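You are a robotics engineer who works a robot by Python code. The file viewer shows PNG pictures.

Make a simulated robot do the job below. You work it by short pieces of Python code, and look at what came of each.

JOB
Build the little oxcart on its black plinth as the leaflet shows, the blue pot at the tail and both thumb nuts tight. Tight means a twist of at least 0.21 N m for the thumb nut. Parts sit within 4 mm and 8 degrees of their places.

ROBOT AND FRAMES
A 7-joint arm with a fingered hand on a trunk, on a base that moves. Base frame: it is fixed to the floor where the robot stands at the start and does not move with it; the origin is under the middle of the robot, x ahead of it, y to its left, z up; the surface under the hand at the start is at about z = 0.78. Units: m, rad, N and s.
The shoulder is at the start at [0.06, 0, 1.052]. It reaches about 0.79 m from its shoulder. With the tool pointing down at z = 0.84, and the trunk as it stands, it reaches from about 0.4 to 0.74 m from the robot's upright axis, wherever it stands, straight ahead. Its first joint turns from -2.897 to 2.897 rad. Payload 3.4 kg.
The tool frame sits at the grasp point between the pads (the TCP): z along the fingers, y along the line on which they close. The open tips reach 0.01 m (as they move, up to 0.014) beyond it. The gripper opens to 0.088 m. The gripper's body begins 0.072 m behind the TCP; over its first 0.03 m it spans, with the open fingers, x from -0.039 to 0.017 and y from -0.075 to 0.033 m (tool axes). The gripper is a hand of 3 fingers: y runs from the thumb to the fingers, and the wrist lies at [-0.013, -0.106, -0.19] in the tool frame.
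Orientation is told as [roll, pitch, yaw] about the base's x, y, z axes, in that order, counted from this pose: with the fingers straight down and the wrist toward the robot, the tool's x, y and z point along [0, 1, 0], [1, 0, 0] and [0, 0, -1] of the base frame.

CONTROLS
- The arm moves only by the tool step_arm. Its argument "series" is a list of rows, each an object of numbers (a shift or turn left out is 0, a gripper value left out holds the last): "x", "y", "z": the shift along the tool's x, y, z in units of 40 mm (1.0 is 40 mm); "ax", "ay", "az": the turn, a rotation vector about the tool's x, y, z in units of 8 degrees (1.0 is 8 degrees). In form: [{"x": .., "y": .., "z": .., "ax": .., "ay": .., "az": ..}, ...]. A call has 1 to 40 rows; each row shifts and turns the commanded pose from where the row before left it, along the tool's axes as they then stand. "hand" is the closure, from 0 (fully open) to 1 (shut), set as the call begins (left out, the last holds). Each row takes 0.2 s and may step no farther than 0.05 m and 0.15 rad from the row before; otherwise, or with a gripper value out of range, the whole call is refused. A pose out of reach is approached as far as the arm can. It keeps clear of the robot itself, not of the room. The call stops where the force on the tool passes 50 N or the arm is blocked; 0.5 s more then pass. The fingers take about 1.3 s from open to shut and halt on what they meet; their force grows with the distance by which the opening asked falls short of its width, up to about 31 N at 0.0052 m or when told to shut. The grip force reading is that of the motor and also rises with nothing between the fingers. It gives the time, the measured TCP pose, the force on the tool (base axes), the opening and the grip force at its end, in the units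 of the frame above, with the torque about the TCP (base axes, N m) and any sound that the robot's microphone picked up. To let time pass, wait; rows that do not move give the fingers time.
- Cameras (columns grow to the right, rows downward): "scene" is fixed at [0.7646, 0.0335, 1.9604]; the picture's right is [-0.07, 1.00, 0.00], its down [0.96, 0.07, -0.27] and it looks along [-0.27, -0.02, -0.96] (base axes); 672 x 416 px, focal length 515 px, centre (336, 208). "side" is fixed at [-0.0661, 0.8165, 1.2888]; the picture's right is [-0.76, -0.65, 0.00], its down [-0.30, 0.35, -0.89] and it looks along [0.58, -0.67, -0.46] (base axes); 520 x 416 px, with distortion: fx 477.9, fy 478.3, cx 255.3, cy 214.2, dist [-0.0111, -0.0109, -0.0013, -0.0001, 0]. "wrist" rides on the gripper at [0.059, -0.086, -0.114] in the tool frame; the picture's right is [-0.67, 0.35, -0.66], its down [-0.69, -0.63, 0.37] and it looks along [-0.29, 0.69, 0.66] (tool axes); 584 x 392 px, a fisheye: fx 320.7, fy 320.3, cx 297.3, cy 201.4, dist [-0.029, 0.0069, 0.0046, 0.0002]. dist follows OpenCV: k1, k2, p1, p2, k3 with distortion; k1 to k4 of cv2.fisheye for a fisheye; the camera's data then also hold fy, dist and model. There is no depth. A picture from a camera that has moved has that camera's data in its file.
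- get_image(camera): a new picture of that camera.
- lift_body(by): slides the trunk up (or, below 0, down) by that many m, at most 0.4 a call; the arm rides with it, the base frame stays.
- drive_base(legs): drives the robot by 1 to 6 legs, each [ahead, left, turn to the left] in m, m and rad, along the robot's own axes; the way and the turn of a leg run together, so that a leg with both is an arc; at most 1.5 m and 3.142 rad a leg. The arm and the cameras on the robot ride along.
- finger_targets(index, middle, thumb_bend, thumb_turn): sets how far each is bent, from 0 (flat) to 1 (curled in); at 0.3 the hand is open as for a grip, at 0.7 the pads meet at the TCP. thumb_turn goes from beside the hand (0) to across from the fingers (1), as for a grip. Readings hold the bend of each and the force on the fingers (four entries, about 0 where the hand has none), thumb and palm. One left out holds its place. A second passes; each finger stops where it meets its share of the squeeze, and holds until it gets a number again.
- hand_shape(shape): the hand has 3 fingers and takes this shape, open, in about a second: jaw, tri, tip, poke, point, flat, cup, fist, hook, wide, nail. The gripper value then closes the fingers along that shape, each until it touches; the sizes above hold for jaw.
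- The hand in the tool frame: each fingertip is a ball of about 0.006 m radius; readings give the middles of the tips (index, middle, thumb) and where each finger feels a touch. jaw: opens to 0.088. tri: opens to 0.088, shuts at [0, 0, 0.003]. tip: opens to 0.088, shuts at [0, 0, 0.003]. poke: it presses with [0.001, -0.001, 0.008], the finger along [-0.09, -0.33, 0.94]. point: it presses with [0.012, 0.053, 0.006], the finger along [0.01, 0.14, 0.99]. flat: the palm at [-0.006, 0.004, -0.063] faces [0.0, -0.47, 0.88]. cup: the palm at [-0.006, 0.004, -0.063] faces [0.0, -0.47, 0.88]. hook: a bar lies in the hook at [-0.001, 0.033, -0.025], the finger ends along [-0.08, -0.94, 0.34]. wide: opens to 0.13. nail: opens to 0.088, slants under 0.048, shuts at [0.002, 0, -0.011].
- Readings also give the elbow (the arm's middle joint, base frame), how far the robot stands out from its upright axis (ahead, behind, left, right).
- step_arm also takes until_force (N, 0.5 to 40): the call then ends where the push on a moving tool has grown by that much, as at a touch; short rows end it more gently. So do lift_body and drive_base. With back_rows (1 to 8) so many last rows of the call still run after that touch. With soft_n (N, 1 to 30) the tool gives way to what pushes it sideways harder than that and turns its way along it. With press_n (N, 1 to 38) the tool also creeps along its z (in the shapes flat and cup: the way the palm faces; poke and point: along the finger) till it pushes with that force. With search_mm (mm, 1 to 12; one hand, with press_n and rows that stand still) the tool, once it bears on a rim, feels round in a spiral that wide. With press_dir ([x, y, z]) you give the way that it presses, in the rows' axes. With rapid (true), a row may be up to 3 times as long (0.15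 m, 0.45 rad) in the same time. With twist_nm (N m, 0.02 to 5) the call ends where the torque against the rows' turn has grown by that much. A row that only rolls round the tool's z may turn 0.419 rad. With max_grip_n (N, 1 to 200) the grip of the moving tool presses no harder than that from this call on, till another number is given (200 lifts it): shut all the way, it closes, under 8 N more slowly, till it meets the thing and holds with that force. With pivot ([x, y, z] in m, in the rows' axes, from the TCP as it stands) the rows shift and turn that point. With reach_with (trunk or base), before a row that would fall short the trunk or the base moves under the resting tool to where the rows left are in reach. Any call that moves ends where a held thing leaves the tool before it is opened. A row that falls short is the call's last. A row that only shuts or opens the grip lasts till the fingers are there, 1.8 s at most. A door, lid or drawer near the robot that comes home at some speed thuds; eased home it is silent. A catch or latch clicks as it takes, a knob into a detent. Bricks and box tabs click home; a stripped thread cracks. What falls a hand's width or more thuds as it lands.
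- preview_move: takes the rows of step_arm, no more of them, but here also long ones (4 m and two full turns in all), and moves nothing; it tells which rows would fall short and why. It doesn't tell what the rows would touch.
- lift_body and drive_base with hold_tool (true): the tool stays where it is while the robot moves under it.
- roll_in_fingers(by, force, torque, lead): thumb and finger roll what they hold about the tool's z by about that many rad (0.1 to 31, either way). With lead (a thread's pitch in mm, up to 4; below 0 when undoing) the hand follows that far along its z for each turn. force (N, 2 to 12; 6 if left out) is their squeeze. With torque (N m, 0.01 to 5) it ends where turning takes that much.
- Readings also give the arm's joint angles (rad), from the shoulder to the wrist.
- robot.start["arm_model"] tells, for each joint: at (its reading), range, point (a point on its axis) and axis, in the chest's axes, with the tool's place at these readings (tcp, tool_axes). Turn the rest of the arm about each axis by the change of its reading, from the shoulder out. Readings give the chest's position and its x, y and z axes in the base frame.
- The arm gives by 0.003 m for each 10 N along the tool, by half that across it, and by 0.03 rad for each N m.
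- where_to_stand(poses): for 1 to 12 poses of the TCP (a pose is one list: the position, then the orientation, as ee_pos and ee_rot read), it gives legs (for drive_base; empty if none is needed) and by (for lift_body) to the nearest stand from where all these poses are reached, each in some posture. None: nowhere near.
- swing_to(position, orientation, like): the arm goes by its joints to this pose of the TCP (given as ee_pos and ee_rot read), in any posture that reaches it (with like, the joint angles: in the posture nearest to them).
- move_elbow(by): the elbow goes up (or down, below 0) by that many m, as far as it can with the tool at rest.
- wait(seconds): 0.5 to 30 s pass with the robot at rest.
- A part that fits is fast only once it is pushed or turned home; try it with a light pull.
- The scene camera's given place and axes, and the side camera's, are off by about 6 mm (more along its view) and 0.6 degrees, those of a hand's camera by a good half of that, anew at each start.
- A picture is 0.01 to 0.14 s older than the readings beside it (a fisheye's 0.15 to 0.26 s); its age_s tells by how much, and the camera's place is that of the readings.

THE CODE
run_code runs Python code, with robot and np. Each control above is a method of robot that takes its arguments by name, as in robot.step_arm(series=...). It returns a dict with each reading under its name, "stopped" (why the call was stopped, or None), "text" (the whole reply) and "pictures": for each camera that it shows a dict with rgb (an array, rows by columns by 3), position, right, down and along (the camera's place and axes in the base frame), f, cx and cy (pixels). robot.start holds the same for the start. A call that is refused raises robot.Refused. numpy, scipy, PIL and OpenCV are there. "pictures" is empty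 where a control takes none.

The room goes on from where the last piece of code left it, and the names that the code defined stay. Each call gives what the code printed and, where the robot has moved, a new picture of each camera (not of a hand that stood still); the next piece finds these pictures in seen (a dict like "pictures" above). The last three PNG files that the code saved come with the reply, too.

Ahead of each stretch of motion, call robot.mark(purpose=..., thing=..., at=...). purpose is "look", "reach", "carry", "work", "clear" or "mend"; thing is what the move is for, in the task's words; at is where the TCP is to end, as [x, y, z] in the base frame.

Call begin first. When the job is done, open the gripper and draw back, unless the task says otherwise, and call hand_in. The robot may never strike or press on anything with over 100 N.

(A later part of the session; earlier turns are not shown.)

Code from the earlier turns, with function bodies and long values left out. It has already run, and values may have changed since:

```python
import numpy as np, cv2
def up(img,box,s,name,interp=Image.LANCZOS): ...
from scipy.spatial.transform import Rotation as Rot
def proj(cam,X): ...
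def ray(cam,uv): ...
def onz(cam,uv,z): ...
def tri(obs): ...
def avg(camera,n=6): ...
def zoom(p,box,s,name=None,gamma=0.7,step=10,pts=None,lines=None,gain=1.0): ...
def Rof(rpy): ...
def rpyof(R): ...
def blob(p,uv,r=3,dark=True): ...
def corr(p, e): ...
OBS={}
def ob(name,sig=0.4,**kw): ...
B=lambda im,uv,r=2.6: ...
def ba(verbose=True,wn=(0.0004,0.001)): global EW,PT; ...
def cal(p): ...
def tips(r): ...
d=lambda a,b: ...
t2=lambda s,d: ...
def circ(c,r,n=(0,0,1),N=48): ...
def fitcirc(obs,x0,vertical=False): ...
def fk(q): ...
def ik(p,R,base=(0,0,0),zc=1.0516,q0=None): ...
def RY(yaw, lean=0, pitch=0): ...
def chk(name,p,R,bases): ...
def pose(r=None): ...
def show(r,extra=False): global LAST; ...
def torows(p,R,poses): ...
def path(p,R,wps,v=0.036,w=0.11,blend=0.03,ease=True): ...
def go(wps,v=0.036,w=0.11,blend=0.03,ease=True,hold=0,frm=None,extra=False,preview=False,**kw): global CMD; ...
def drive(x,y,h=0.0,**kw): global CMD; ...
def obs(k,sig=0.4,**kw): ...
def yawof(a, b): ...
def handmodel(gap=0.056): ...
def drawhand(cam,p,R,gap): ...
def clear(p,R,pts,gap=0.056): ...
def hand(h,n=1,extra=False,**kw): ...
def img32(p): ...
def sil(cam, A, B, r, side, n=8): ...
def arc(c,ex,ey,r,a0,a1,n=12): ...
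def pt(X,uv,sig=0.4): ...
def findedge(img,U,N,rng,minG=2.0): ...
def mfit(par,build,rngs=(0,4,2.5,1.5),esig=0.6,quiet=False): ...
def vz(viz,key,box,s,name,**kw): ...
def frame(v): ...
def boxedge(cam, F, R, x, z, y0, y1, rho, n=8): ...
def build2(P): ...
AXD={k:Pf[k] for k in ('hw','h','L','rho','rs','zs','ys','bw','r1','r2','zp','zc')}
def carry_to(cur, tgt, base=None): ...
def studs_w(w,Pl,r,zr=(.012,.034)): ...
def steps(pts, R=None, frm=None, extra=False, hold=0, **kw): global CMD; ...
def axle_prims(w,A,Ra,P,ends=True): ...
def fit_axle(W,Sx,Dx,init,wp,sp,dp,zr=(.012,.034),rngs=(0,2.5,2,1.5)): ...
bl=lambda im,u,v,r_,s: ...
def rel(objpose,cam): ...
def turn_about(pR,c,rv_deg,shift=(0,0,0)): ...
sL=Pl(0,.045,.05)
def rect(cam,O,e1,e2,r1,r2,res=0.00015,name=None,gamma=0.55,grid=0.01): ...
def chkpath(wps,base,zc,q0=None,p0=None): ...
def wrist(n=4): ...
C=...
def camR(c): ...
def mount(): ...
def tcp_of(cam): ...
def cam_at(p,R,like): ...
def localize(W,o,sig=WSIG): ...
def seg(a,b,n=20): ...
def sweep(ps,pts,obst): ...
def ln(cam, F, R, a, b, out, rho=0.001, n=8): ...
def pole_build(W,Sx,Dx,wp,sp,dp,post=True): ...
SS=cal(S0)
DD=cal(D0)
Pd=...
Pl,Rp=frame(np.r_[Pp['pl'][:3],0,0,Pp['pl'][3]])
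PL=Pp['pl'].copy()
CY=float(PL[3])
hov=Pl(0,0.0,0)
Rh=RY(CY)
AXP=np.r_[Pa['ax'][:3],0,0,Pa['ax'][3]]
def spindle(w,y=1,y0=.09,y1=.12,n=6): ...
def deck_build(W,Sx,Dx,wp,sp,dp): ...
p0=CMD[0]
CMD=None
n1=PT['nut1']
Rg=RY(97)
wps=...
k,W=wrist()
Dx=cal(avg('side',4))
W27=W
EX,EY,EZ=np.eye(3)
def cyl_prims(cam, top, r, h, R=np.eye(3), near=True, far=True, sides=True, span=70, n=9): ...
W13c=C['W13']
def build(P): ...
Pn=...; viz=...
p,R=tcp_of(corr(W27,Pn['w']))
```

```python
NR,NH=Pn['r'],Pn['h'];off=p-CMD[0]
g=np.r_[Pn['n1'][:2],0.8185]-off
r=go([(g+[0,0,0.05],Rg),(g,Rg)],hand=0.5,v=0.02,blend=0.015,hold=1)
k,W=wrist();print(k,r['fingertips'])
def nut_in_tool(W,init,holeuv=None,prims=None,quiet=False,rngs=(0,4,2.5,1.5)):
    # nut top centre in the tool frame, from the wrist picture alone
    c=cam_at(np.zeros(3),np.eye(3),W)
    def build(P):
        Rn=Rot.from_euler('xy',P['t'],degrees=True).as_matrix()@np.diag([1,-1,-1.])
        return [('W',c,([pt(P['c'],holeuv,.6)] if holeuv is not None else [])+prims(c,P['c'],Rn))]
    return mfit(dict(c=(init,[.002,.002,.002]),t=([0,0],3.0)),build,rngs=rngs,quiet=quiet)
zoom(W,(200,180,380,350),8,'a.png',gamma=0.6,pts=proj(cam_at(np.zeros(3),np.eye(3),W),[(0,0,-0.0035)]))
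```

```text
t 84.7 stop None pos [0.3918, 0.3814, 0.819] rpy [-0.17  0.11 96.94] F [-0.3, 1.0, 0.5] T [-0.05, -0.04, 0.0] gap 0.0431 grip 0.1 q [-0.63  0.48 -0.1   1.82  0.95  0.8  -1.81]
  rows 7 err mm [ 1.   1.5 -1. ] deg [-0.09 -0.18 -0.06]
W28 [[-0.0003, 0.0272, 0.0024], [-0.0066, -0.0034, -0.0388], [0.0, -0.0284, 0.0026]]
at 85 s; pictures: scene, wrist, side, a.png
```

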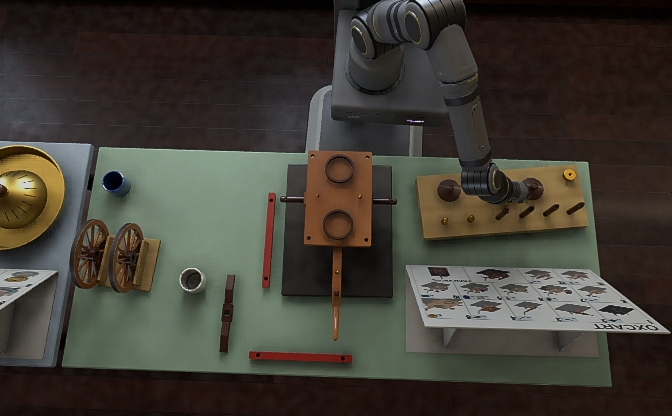

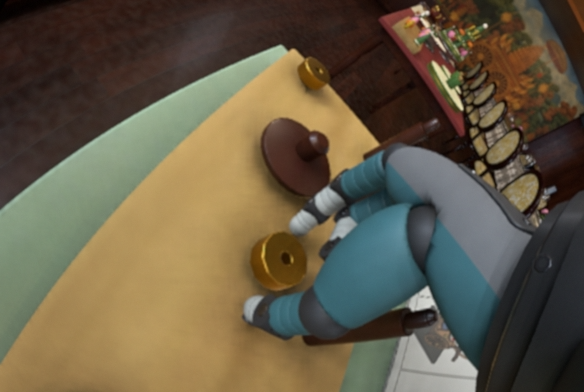

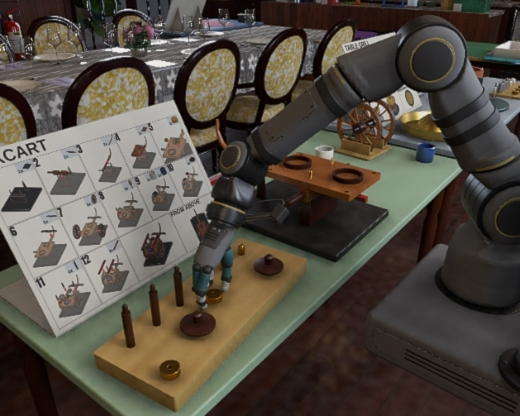

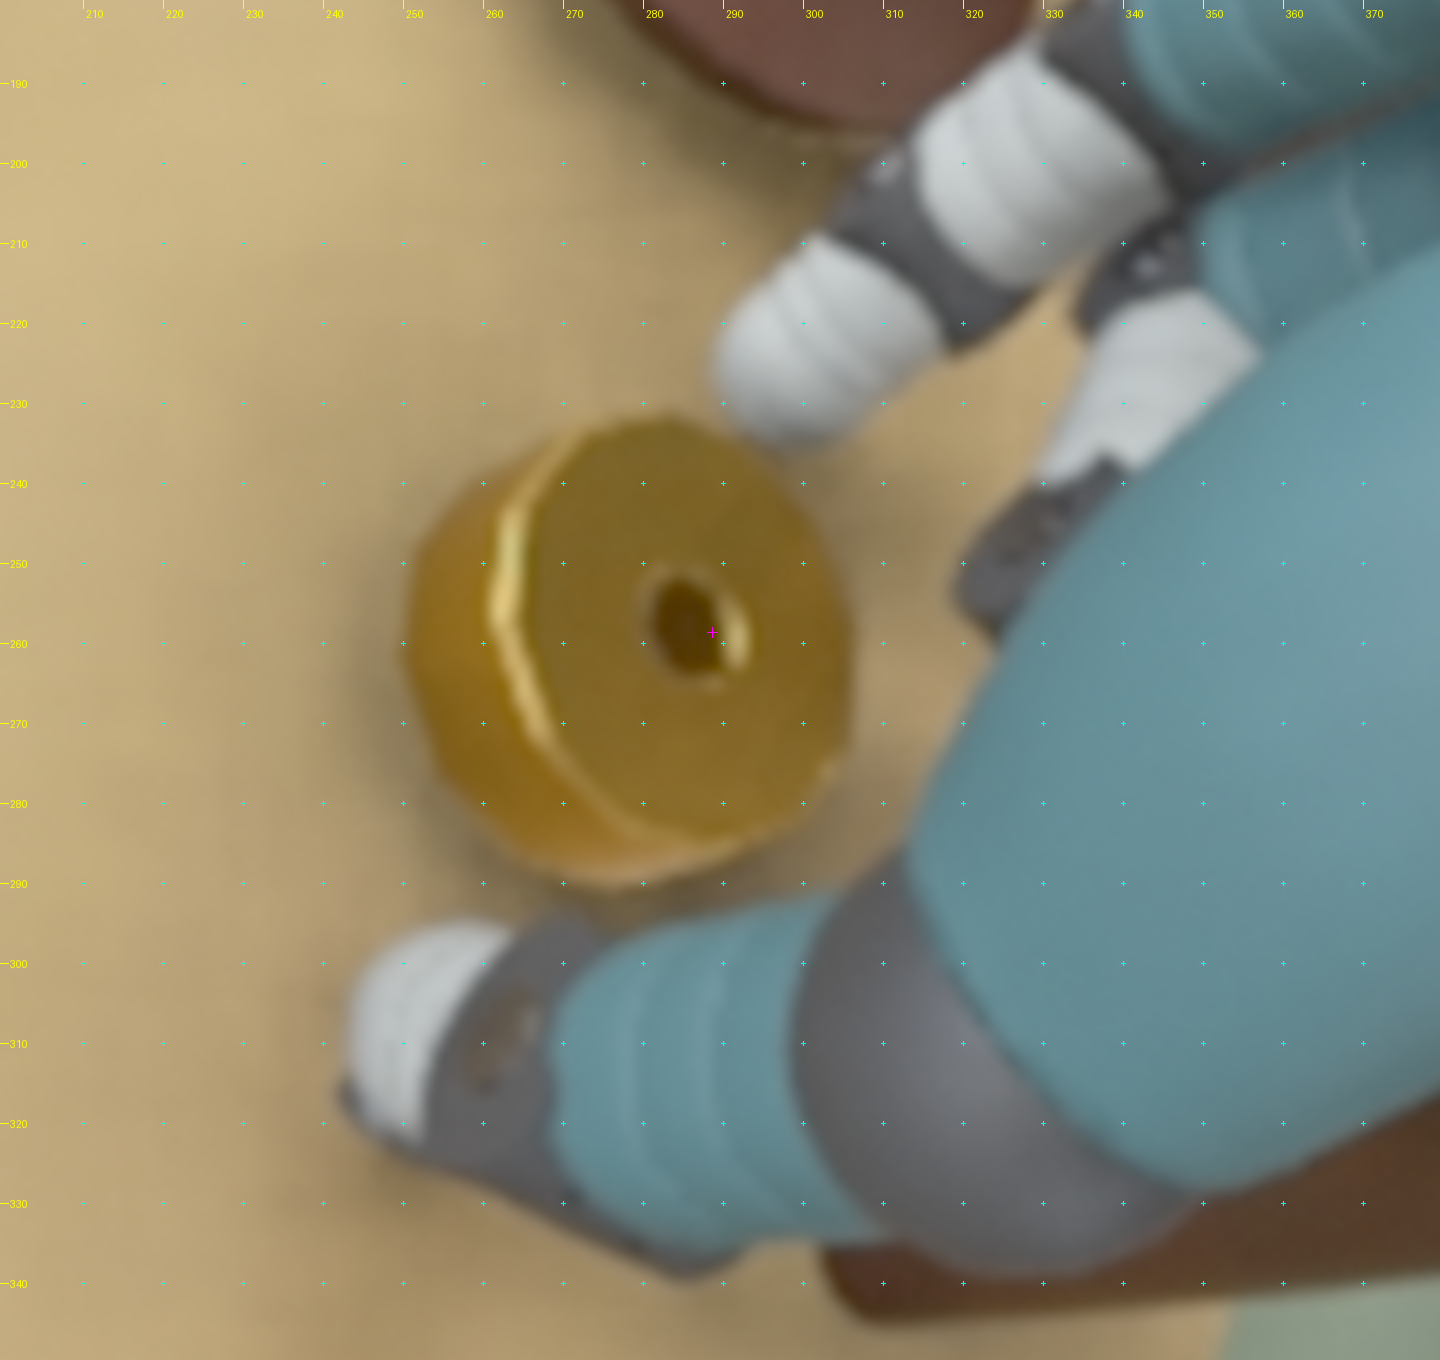

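```python
r=hand(1.0,max_grip_n=15);print(r['fingertips'],r.get('touch'),r['finger forces'])
k,W=wrist();zoom(W,(200,180,380,350),6,'b.png',gamma=0.6)
assert 0.018<r['finger_gap']<0.03
sL=Pl(0,.045,.0566);sR=Pl(0,-.045,.0566);Rh=RY(35)
hov=np.r_[sL[:2],sL[2]+0.0105+0.007]
robot.mark(purpose='carry',thing='thumb nut',at=[float(sL[0]),float(sL[1]),0.927])
p0=CMD[0]
r=go([(p0+[-0.003,0,0.1],Rg),((0.40,0.25,0.955),RY(70)),(hov+[0,0,0.025],Rh),(hov,Rh)],v=0.035,w=0.11,blend=0.022,hold=1);print(r['fingertips'])
k,W=wrist();Dx=cal(avg('side',6));Sx=cal(avg('scene',4));print(k)
zoom(W,(100,90,420,392),4.5,'a.png',gamma=0.6)
zoom(Dx,(280,130,345,195),18,'c.png',gamma=0.6,step=5)
```

```text
t 86.0 stop None pos [0.3916, 0.3818, 0.8194] rpy [-0.34 -0.23 97.  ] F [-0.3, 1.2, 2.0] T [0.04, 0.04, -0.03] gap 0.0178 grip 14.8 q [-0.63  0.48 -0.09  1.82  0.95  0.8  -1.82]
[[0.0003, 0.0161, 0.0034], [-0.0064, -0.0025, -0.04], [0.0002, -0.0179, 0.0031]] [[0.0007, 0.0145, 0.0072], None, [0.0003, -0.0126, 0.0029]] [6.4, 0.1, 0.1, 0.0, 3.4, 0.0]
Traceback (most recent call last):
  File "code59", line 4, in <module>
    assert 0.018<r['finger_gap']<0.03
           ^^^^^^^^^^^^^^^^^^^^^^^^^^
AssertionError
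at 86 s; pictures: scene, wrist, side, b.png
```

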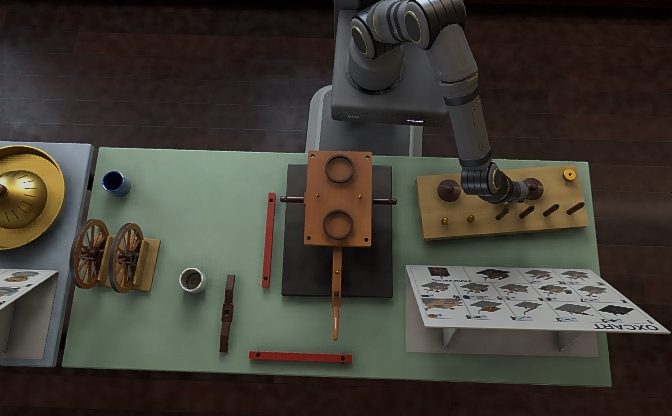

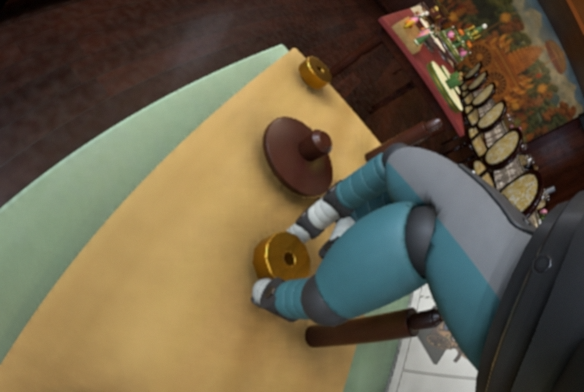

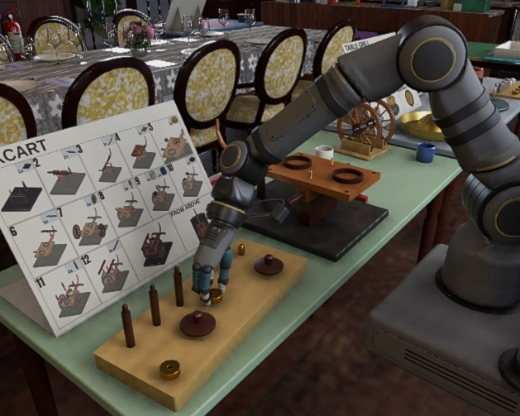

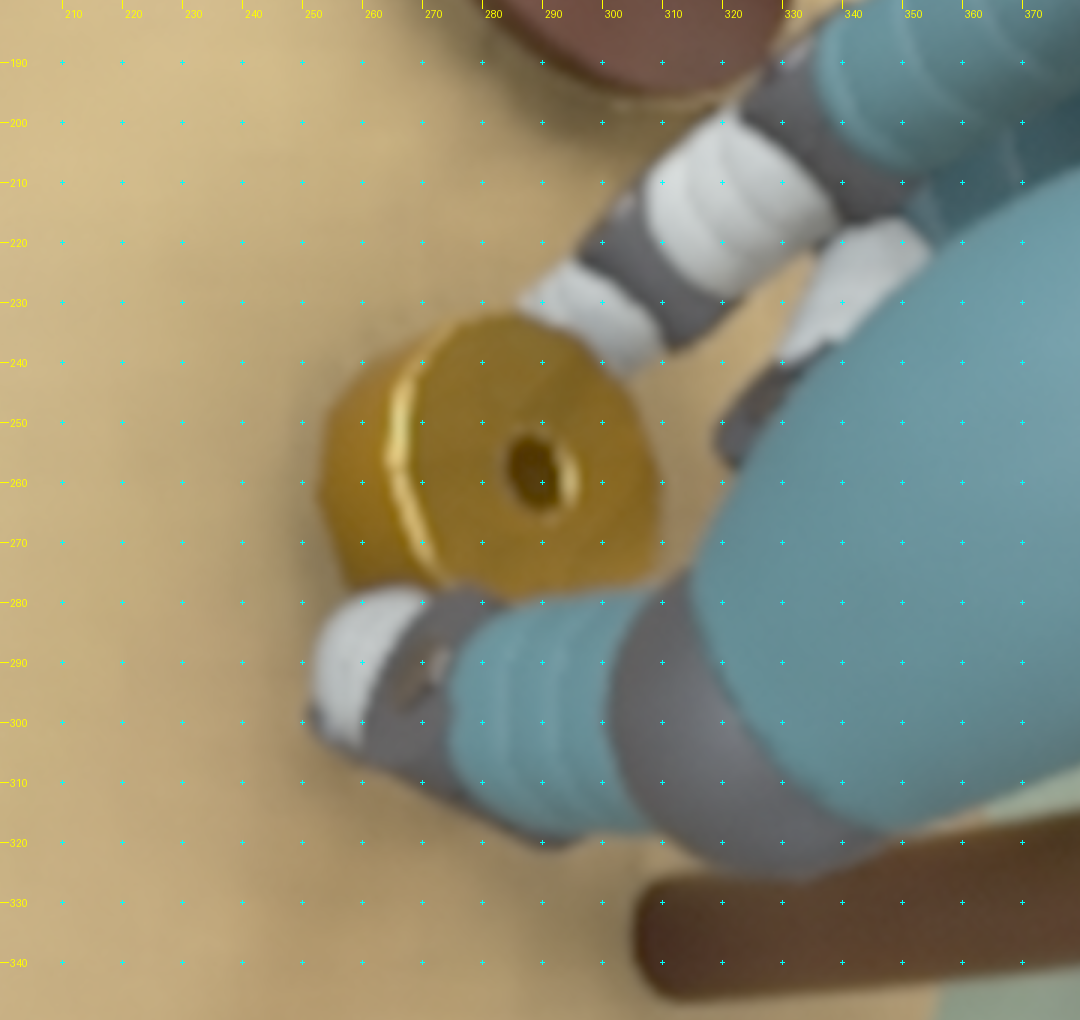

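```python
sL=Pl(0,.045,.0566);sR=Pl(0,-.045,.0566);Rh=RY(35)
robot.mark(purpose='carry',thing='thumb nut',at=[float(sL[0]),float(sL[1]),0.927])
p0=CMD[0]
r=go([(p0+[0,0,0.012],Rg)],v=0.006,ease=False,hold=1);print(r['fingertips'],r.get('touch'),r['finger forces'])
k,W=wrist();zoom(W,(200,180,380,350),6,'b.png',gamma=0.6)
```

```text
t 87.1 stop None pos [0.3925, 0.3798, 0.8308] rpy [-0.29  0.06 96.89] F [0.6, 0.5, -0.8] T [0.01, 0.0, 0.01] gap 0.0172 grip 15.1 q [-0.64  0.45 -0.1   1.81  0.92  0.82 -1.78]
  rows 3 err mm [ 1.7 -0.1 -1.2] deg [-0.02 -0.29 -0.11]
[[0.0021, 0.0159, 0.0043], [-0.0068, -0.0022, -0.0472], [0.0, -0.0166, 0.0031]] [[0.0005, 0.0137, 0.0036], None, [-0.0008, -0.013, 0.0023]] [13.9, 0.0, 0.0, 0.1, 13.8, 0.0]
at 87 s; pictures: scene, wrist, side, b.png
```

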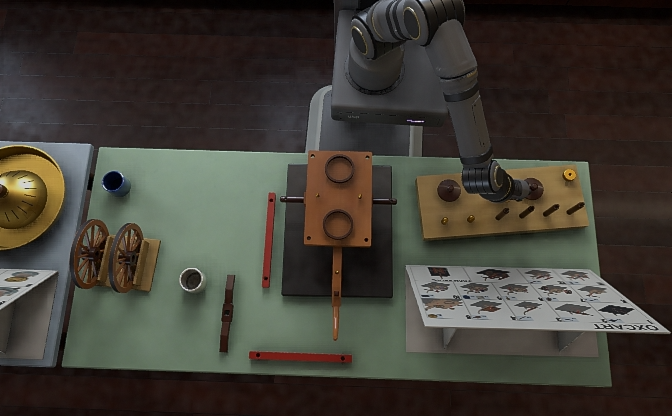

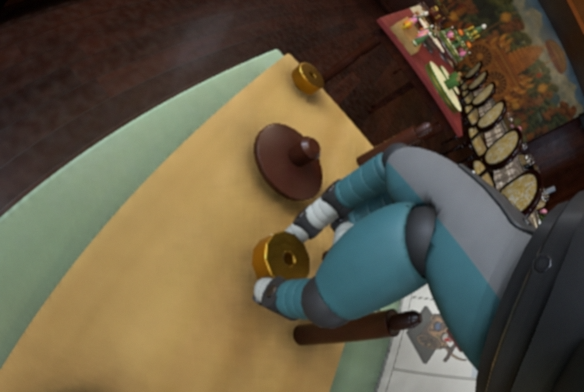

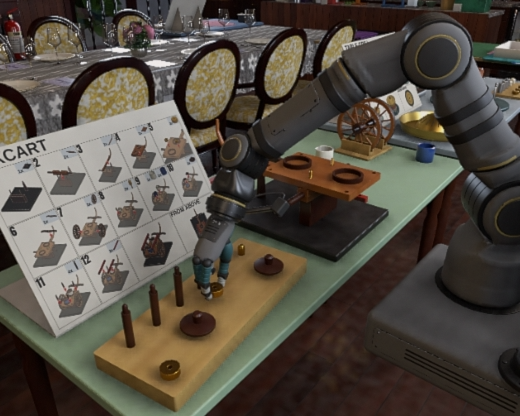

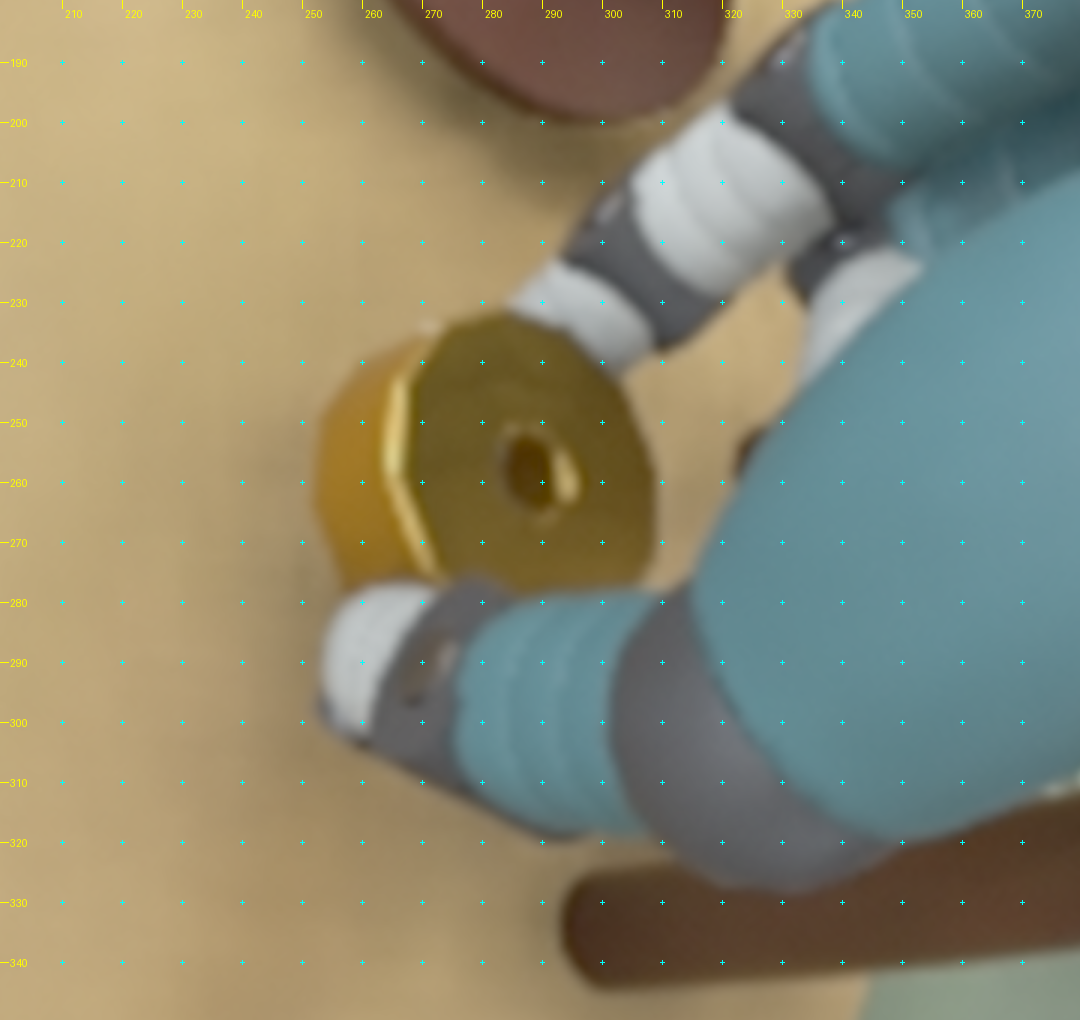

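```python
hov=np.r_[sL[:2]+[0,-0.002],0.9365]
p0=CMD[0]
r=go([(p0+[-0.003,0,0.09],Rg),((0.40,0.25,0.955),RY(70)),(hov+[0,0,0.025],Rh),(hov,Rh)],v=0.035,w=0.11,blend=0.022,hold=1);print(r['fingertips'])
k,W=wrist();Dx=cal(avg('side',6));Sx=cal(avg('scene',4));print(k)
zoom(W,(40,60,420,392),4,'a.png',gamma=0.6)
zoom(Dx,(280,130,345,195),18,'c.png',gamma=0.6,step=5)
zoom(Sx,(295,145,385,255),11,'b.png',gamma=0.6)
```

```text
t 90.7 stop None pos [0.4371, 0.0481, 0.9358] rpy [-0.23 -0.29 34.72] F [-0.1, -0.6, -0.5] T [-0.02, 0.02, 0.03] gap 0.0172 grip 15.4 q [-0.25 -0.12 -0.52  2.14  0.63  0.77 -1.28]
  rows 16 err mm [-0.9  0.6 -0.7] deg [-0.02 -0.37 -0.28]
[[0.0021, 0.0159, 0.0043], [-0.0072, -0.0029, -0.0492], [0.0011, -0.0175, 0.002]]
W31
at 91 s; pictures: scene, wrist, side, a.png, c.png, b.png
```

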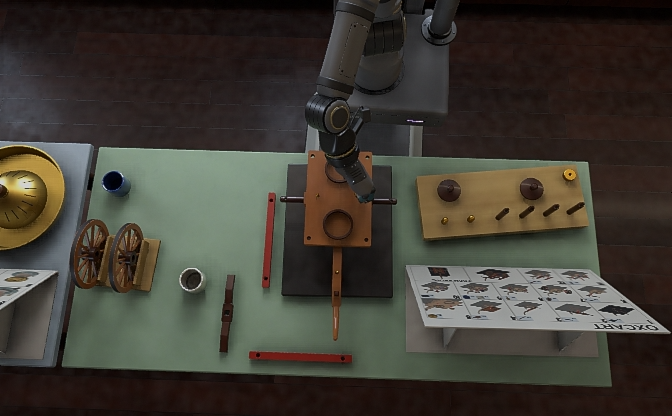

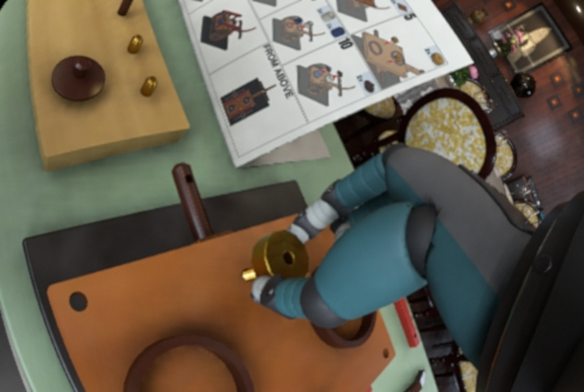

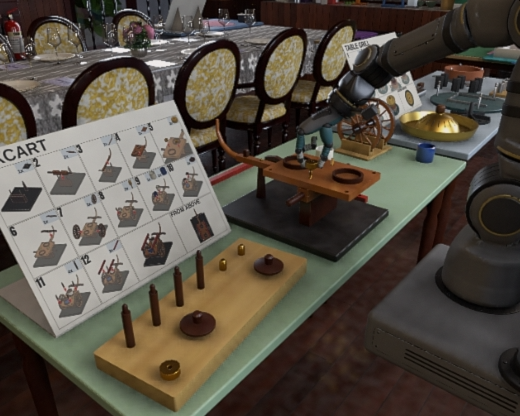

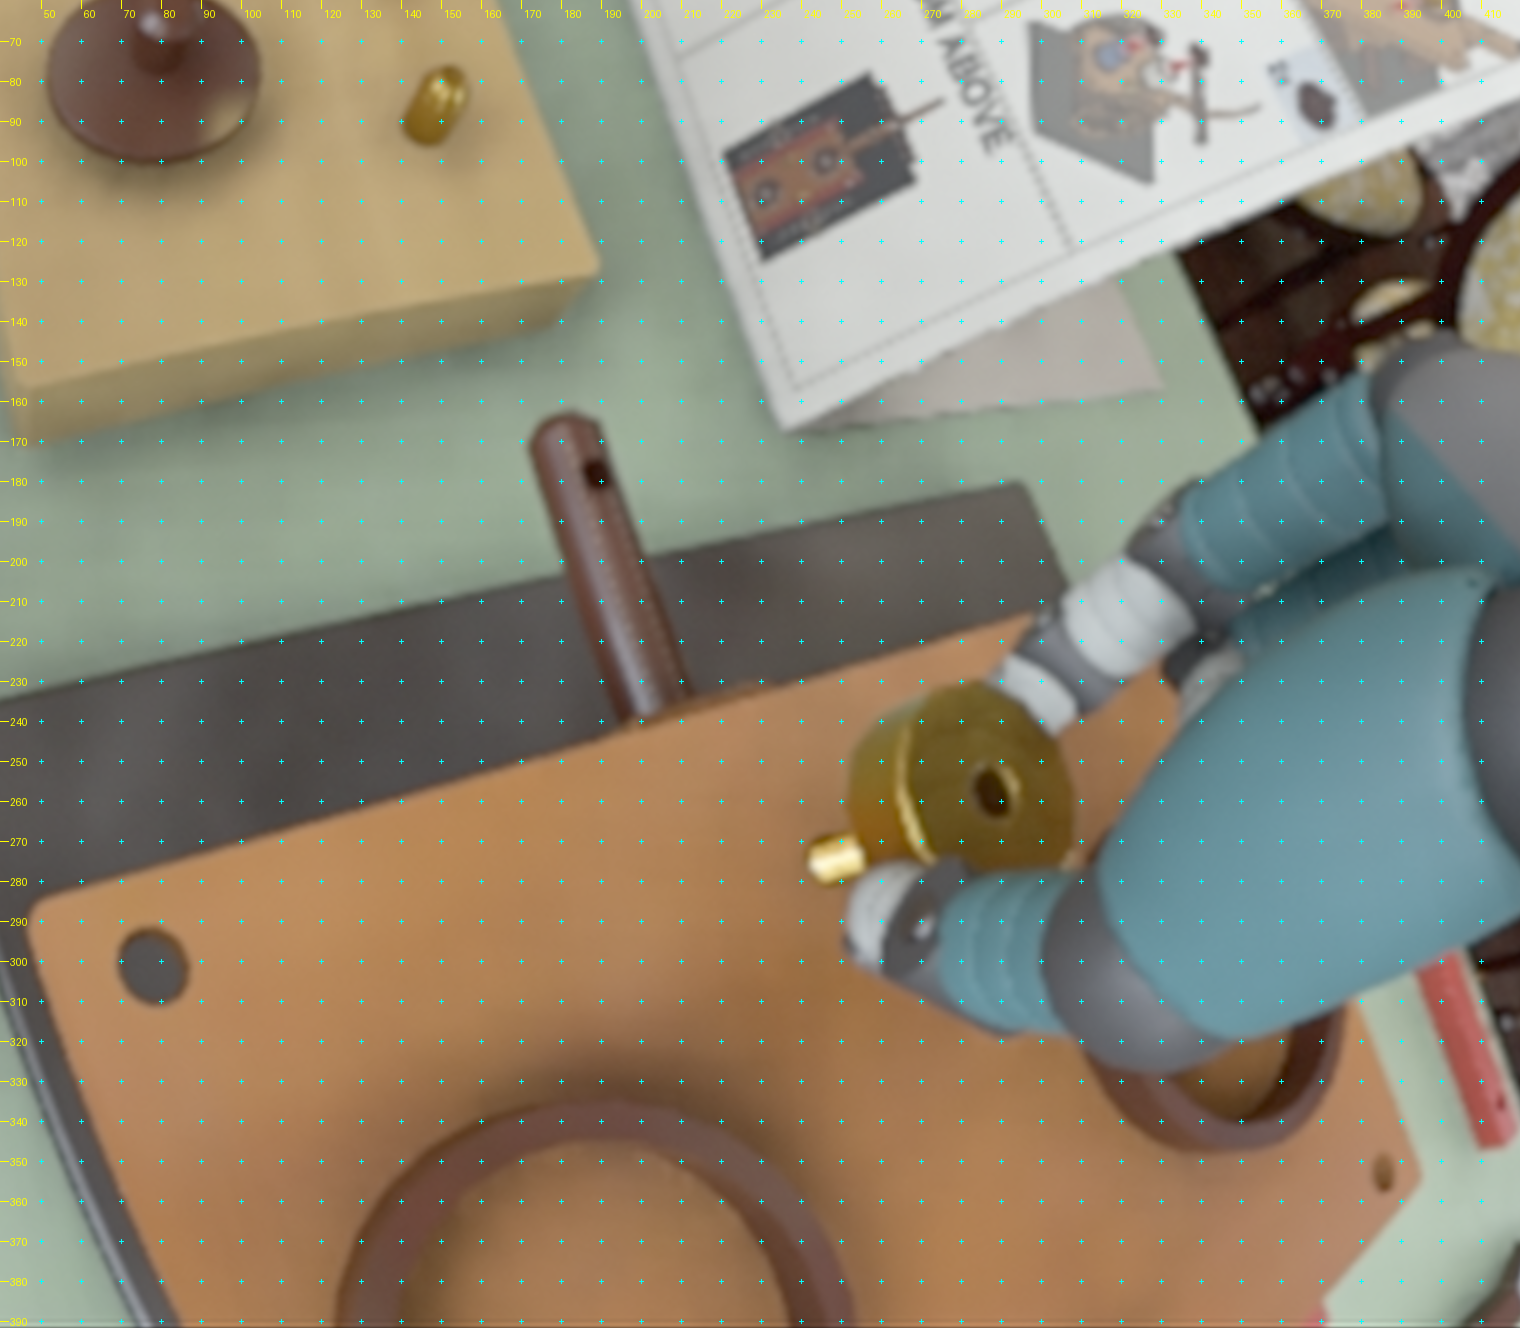

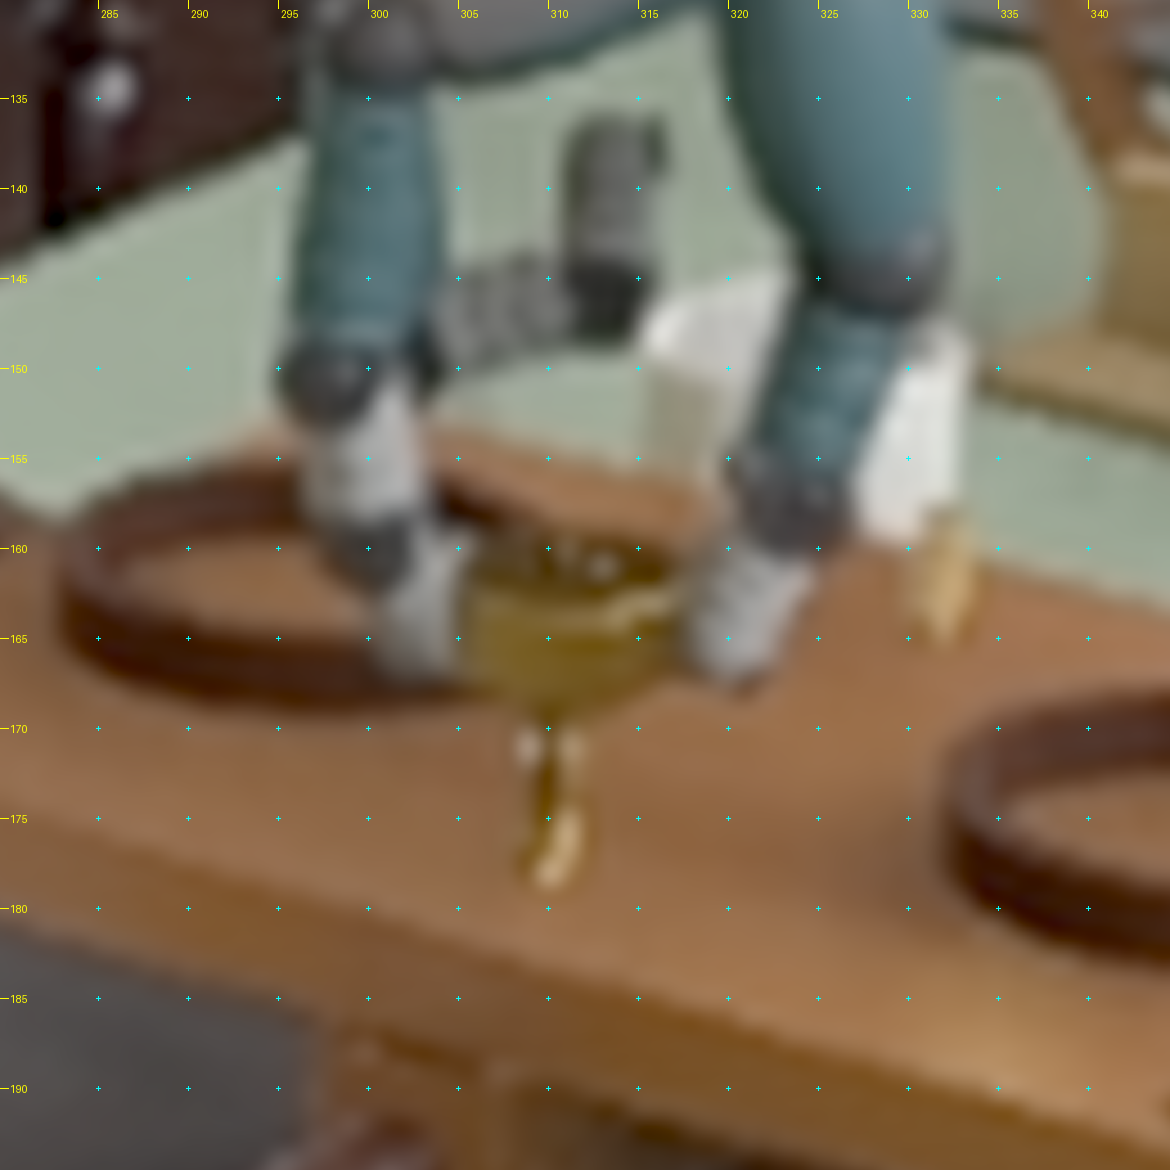

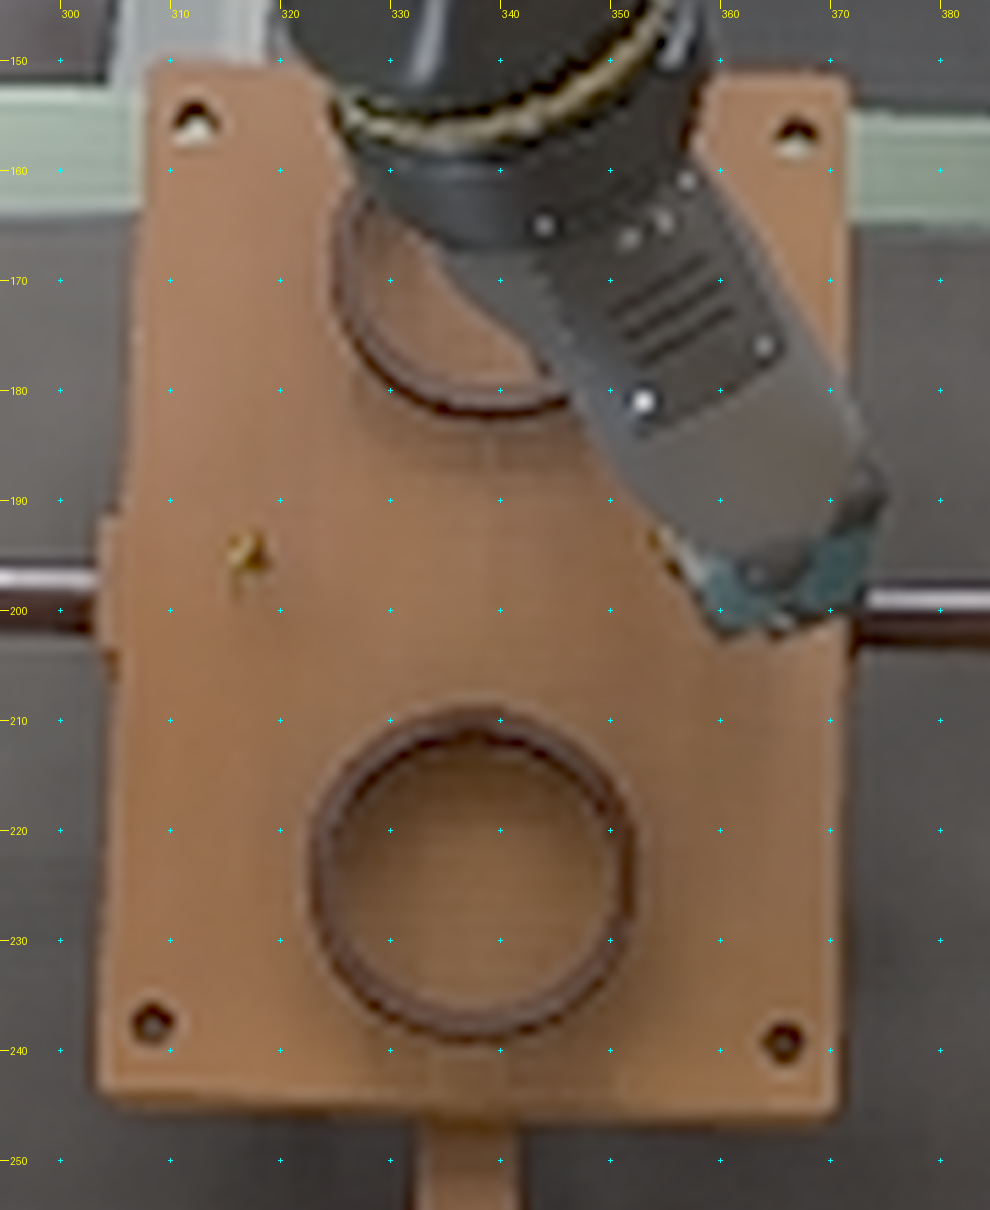

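```python
W31=W
def deck_pts(F):
    cx,cy=Pd['cx'],Pd['cy'];A,Ra=frame(AXP)
    return {'1':F(-cx,-cy,0),'2':F(-cx,cy,0),'3':F(cx,-cy,0),'4':F(cx,cy,0),'L':F(0,.045,0),'R':F(0,-.045,0),'spL':A(0,.1151,AXD['zs']+AXD['rs']*.95),'spR':A(0,-.1151,AXD['zs']+AXD['rs']*.95),**PT}
def mk(X,o): return [pt(X[n],v[:2],v[2]) for n,v in o.items()]
def nut_prims(w,top,Rn,arcs=((120,235),),barcs=((-60,30),)):
    v=Rn.T@(w['position']-top);a=np.degrees(np.arctan2(v[1],v[0]));bot=top-NH*Rn[:,2]
    return [arc(top,Rn[:,0],Rn[:,1],NR,a+s,a+e,9) for s,e in arcs]+[arc(bot,Rn[:,0],Rn[:,1],NR,a+s,a+e,9) for s,e in barcs]
def build(P):
    w=corr(W31,P['w']);F,Rf=frame(np.r_[P['dk'][:3],0,0,P['dk'][3]]);ex,ey=Rf[:,0],Rf[:,1];rx,ri,ro,rh,cx,cy,hx,hy=[Pd[n] for n in ('rx','ri','ro','rh','cx','cy','hx','hy')];X=deck_pts(F)
    p,R=tcp_of(w);top=p+R@P['nt'];Rn=R@Rot.from_euler('xy',P['tilt'],degrees=True).as_matrix()@np.diag([1,-1,-1.])
    pw=mk(X,{'2':bl(W31,78,301.3,13,.5),'3':bl(W31,385.5,352.7,6,.6),'spL':(188.7,178.3,1),'pl3':(295.5,180,1),'leaf':(235.3,168,1)})
    pw+=[arc(F(-rx,0,rh),ex,ey,ro,-10,60,8),arc(F(-rx,0,rh),ex,ey,ri,90,140,6),arc(F(rx,0,0),ex,ey,ro,-140,-100,5),ln(w,F,Rf,(-.095,hy,0),(-.025,hy,0),(0,1,1)),ln(w,F,Rf,(.03,hy,0),(.06,hy,0),(0,1,1),n=4),ln(w,F,Rf,(-hx,.062,0),(-hx,.03,0),(-1,0,1),n=5),ln(w,F,Rf,(hx,-.03,0),(hx,-.06,0),(1,0,1),n=4)]+spindle(w,1,.095,.12)
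    s0=np.r_[P['st'],F(0,0,0)[2]];pw+=[sil(w,s0+EZ*.002,s0+EZ*.006,.003,s,3) for s in (1,-1)]+cyl_prims(w,s0+EZ*.01,.0035,.01,far=False,sides=False,span=50,n=5)
    pw+=[pt(top,(288,257.6),.5)]+nut_prims(w,top,Rn,((150,235),),((-10,70),))
    ps=mk(X,{'1':(312.3,155.6,.4),'2':(366.8,157,.4),'3':(308.4,237.5,.25),'4':(365.9,239.3,.25)})+[arc(F(rx,0,rh),ex,ey,ro,-180,160,18),ln(Sx,F,Rf,(.03,hy,0),(.095,hy,0),(0,1,1)),ln(Sx,F,Rf,(.03,-hy,0),(.095,-hy,0),(0,-1,1))]
    pd=mk(X,{'1':(373.5,172.3,.4),'2':(346.1,191.2,.4),'4':(269.8,169,.4)})+[pt(top,(311.2,160.7),.6),pt(s0+EZ*.015,(310.3,169.8),.6)]
    return [('W',w,pw),('S',Sx,ps),('D',Dx,pd)]
P9,viz=mfit(dict(w=([-.001,-.002,0,0,0,0],[.002]*3+[.003]*3),dk=([PL[0],PL[1],0.903,CY],[.001,.001,.002,1]),st=(sL[:2],.0005),nt=([0.0003,0,-.003],[.001,.0007,.001]),tilt=([0,0],2.)),build,rngs=(0,2.5,2,1.5))
vz(viz,'W',(220,215,330,305),12,'a.png');vz(viz,'W',(40,150,420,392),4,'b.png')
w=corr(W31,P9['w']);p,R=tcp_of(w);Rn=R@Rot.from_euler('xy',P9['tilt'],degrees=True).as_matrix()@np.diag([1,-1,-1.]);top=p+R@P9['nt'];bot=top-0.0125*Rn[:,2]
print('tcp',p,np.degrees(rpyof(R)),'axis',Rn[:,2],'bottom - stud',(bot-np.r_[P9['st'],sL[2]])*1000)
```

```text
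W [[0.1, -0.3], [0.2, -0.9], [237.3, 256.8], [-0.9, -0.2], [-0.4, -0.4], -0.13, -0.2, 0.08, -0.21, -0.29, -0.12, 0.08, -0.28, 0.06, -1.02, 1.2, -0.17, [0.1, -0.1], -0.07, -0.12]
S [[-0.1, -0.3], [0.3, -0.2], [-0.1, 0.1], [-0.2, 0.1], -0.07, 0.02, 0.08]
D [[-0.2, -0.2], [-0.2, -0.4], [-0.2, -0.3], [-0.4, -0.5], [-0.2, 0.3]]
  w [-0.0013 -0.0038 -0.0008 -0.0013  0.0047 -0.0019] +- [0.0004 0.0005 0.0003 0.0021 0.0016 0.0019]
  dk [0.4407 0.0047 0.904  2.5232] +- [0.0002 0.0002 0.0003 0.1055]
  st [0.439  0.0494] +- [0.0002 0.0002]
  nt [ 0.0004  0.0005 -0.0032] +- [0.0003 0.0004 0.0005]
  tilt [0.1621 1.1276] +- [1.1708 1.2777]
tcp [0.4375 0.0503 0.9382] [-0.5467 -0.1899 34.6249] axis [ 0.0054 -0.0086  0.9999] bottom - stud [-1.3971  1.5424 10.5077]
at 91 s; pictures: a.png, b.png
```

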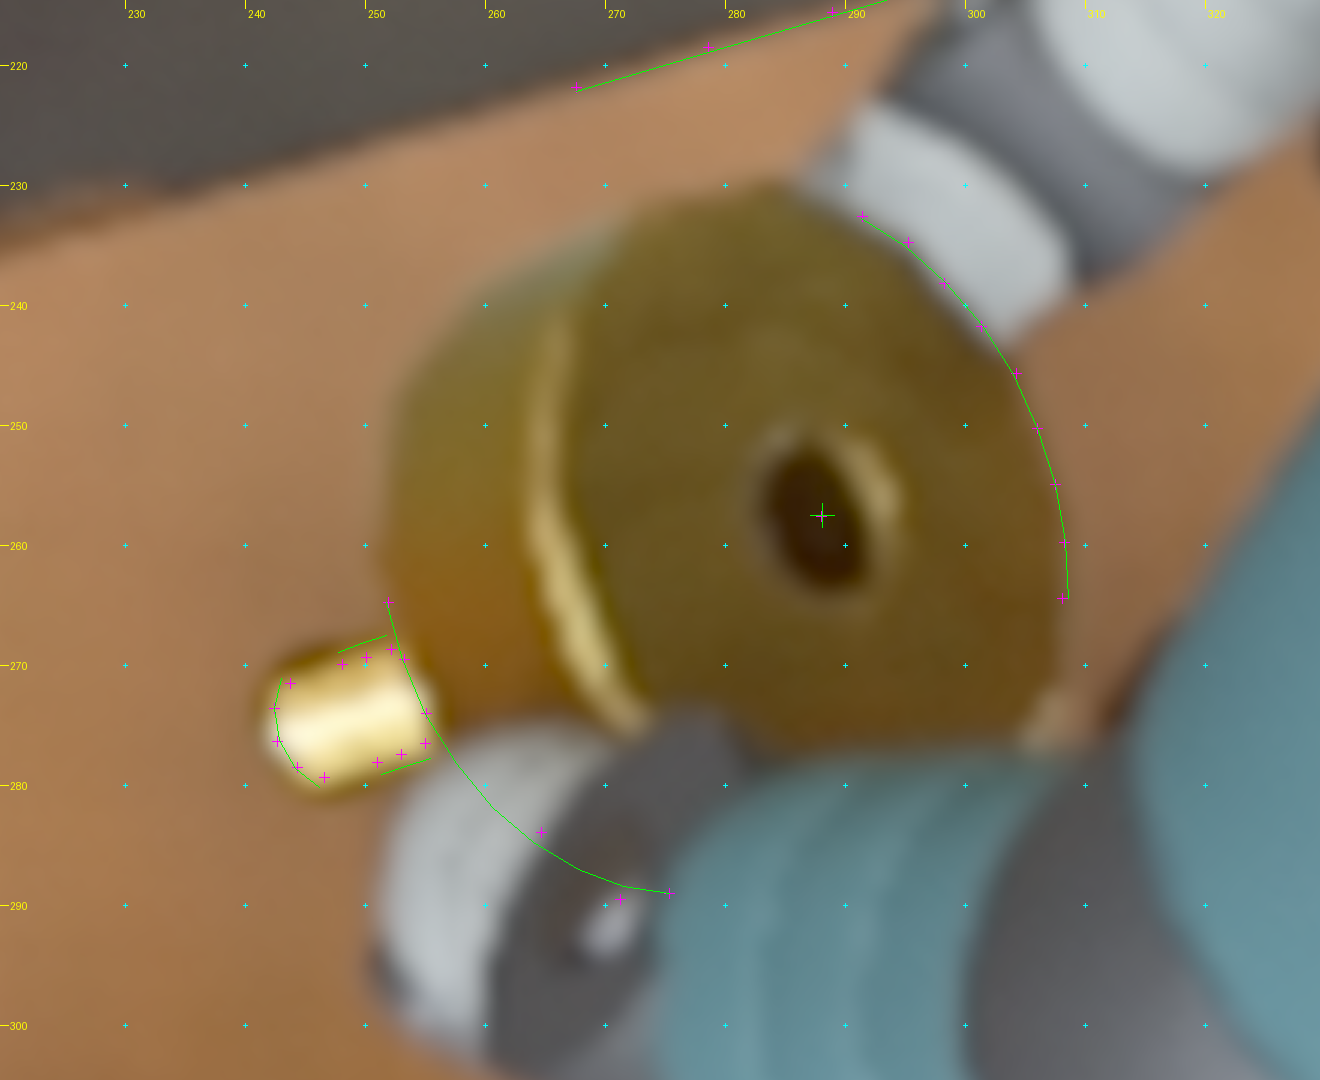

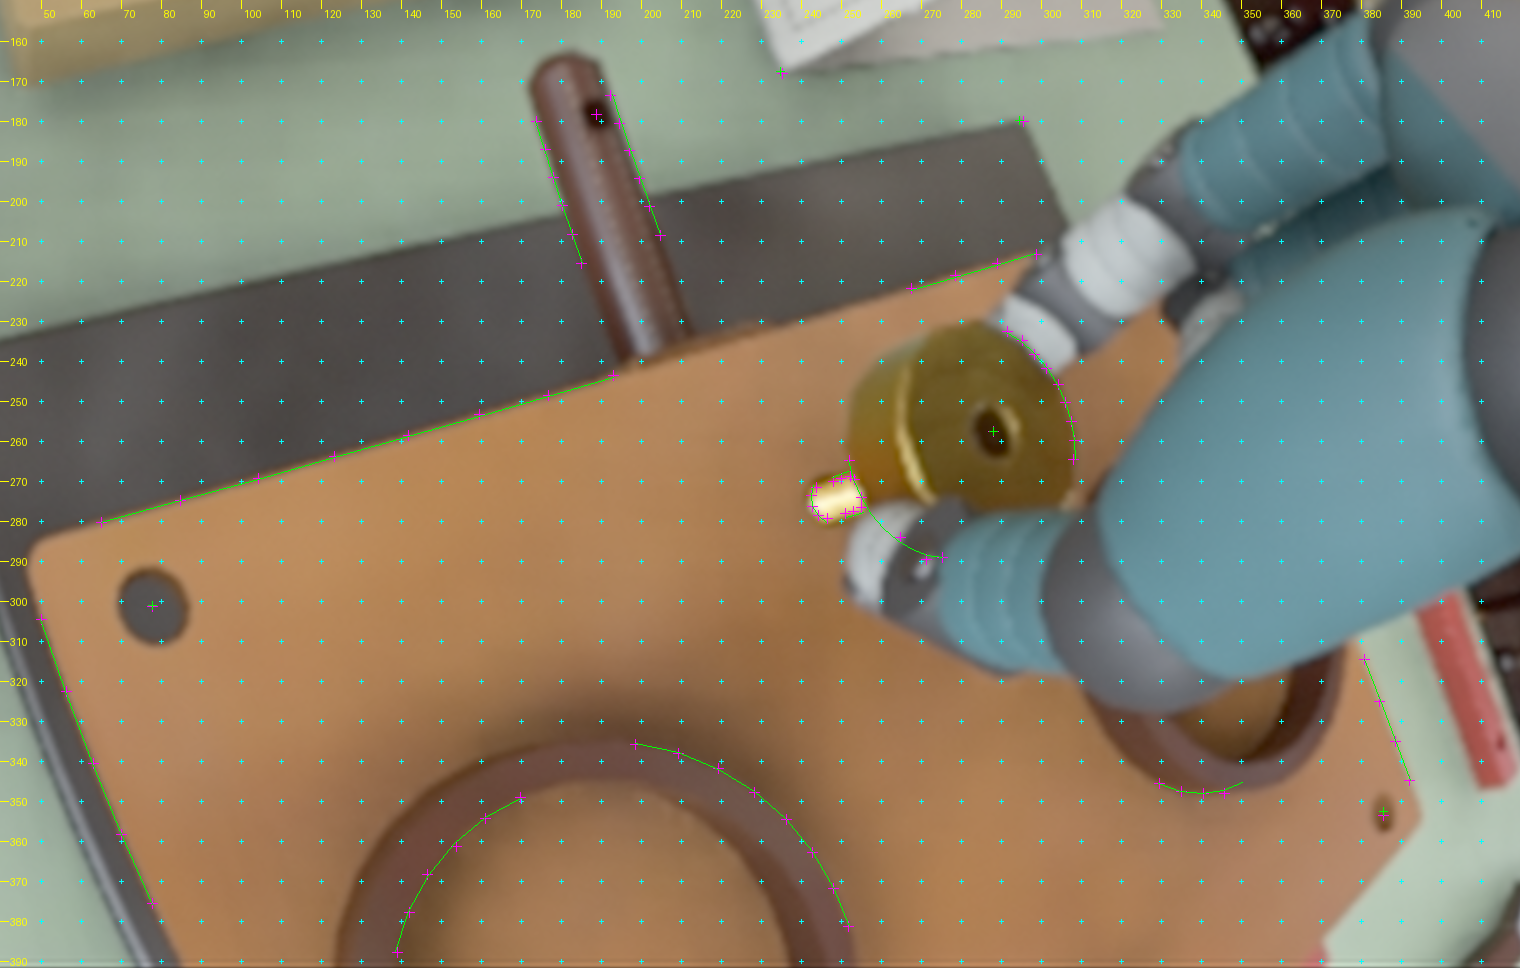

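```python
import inspect
k,W=wrist()
zoom(W,(0,0,584,392),2,'a.png',step=0)
zoom(W,(250,130,390,250),8,'b.png',gamma=0.6)
Dn=cal(avg('side',4))
u=proj(Dn,np.array([[0.439,0.0494,0.915]]))[0];print(u)
zoom(Dn,(u[0]-50,u[1]-50,u[0]+50,u[1]+40),10,'c.png',gamma=0.6)
```

```text
[309.9932 171.8972]
at 91 s; pictures: a.png, b.png, c.png
```

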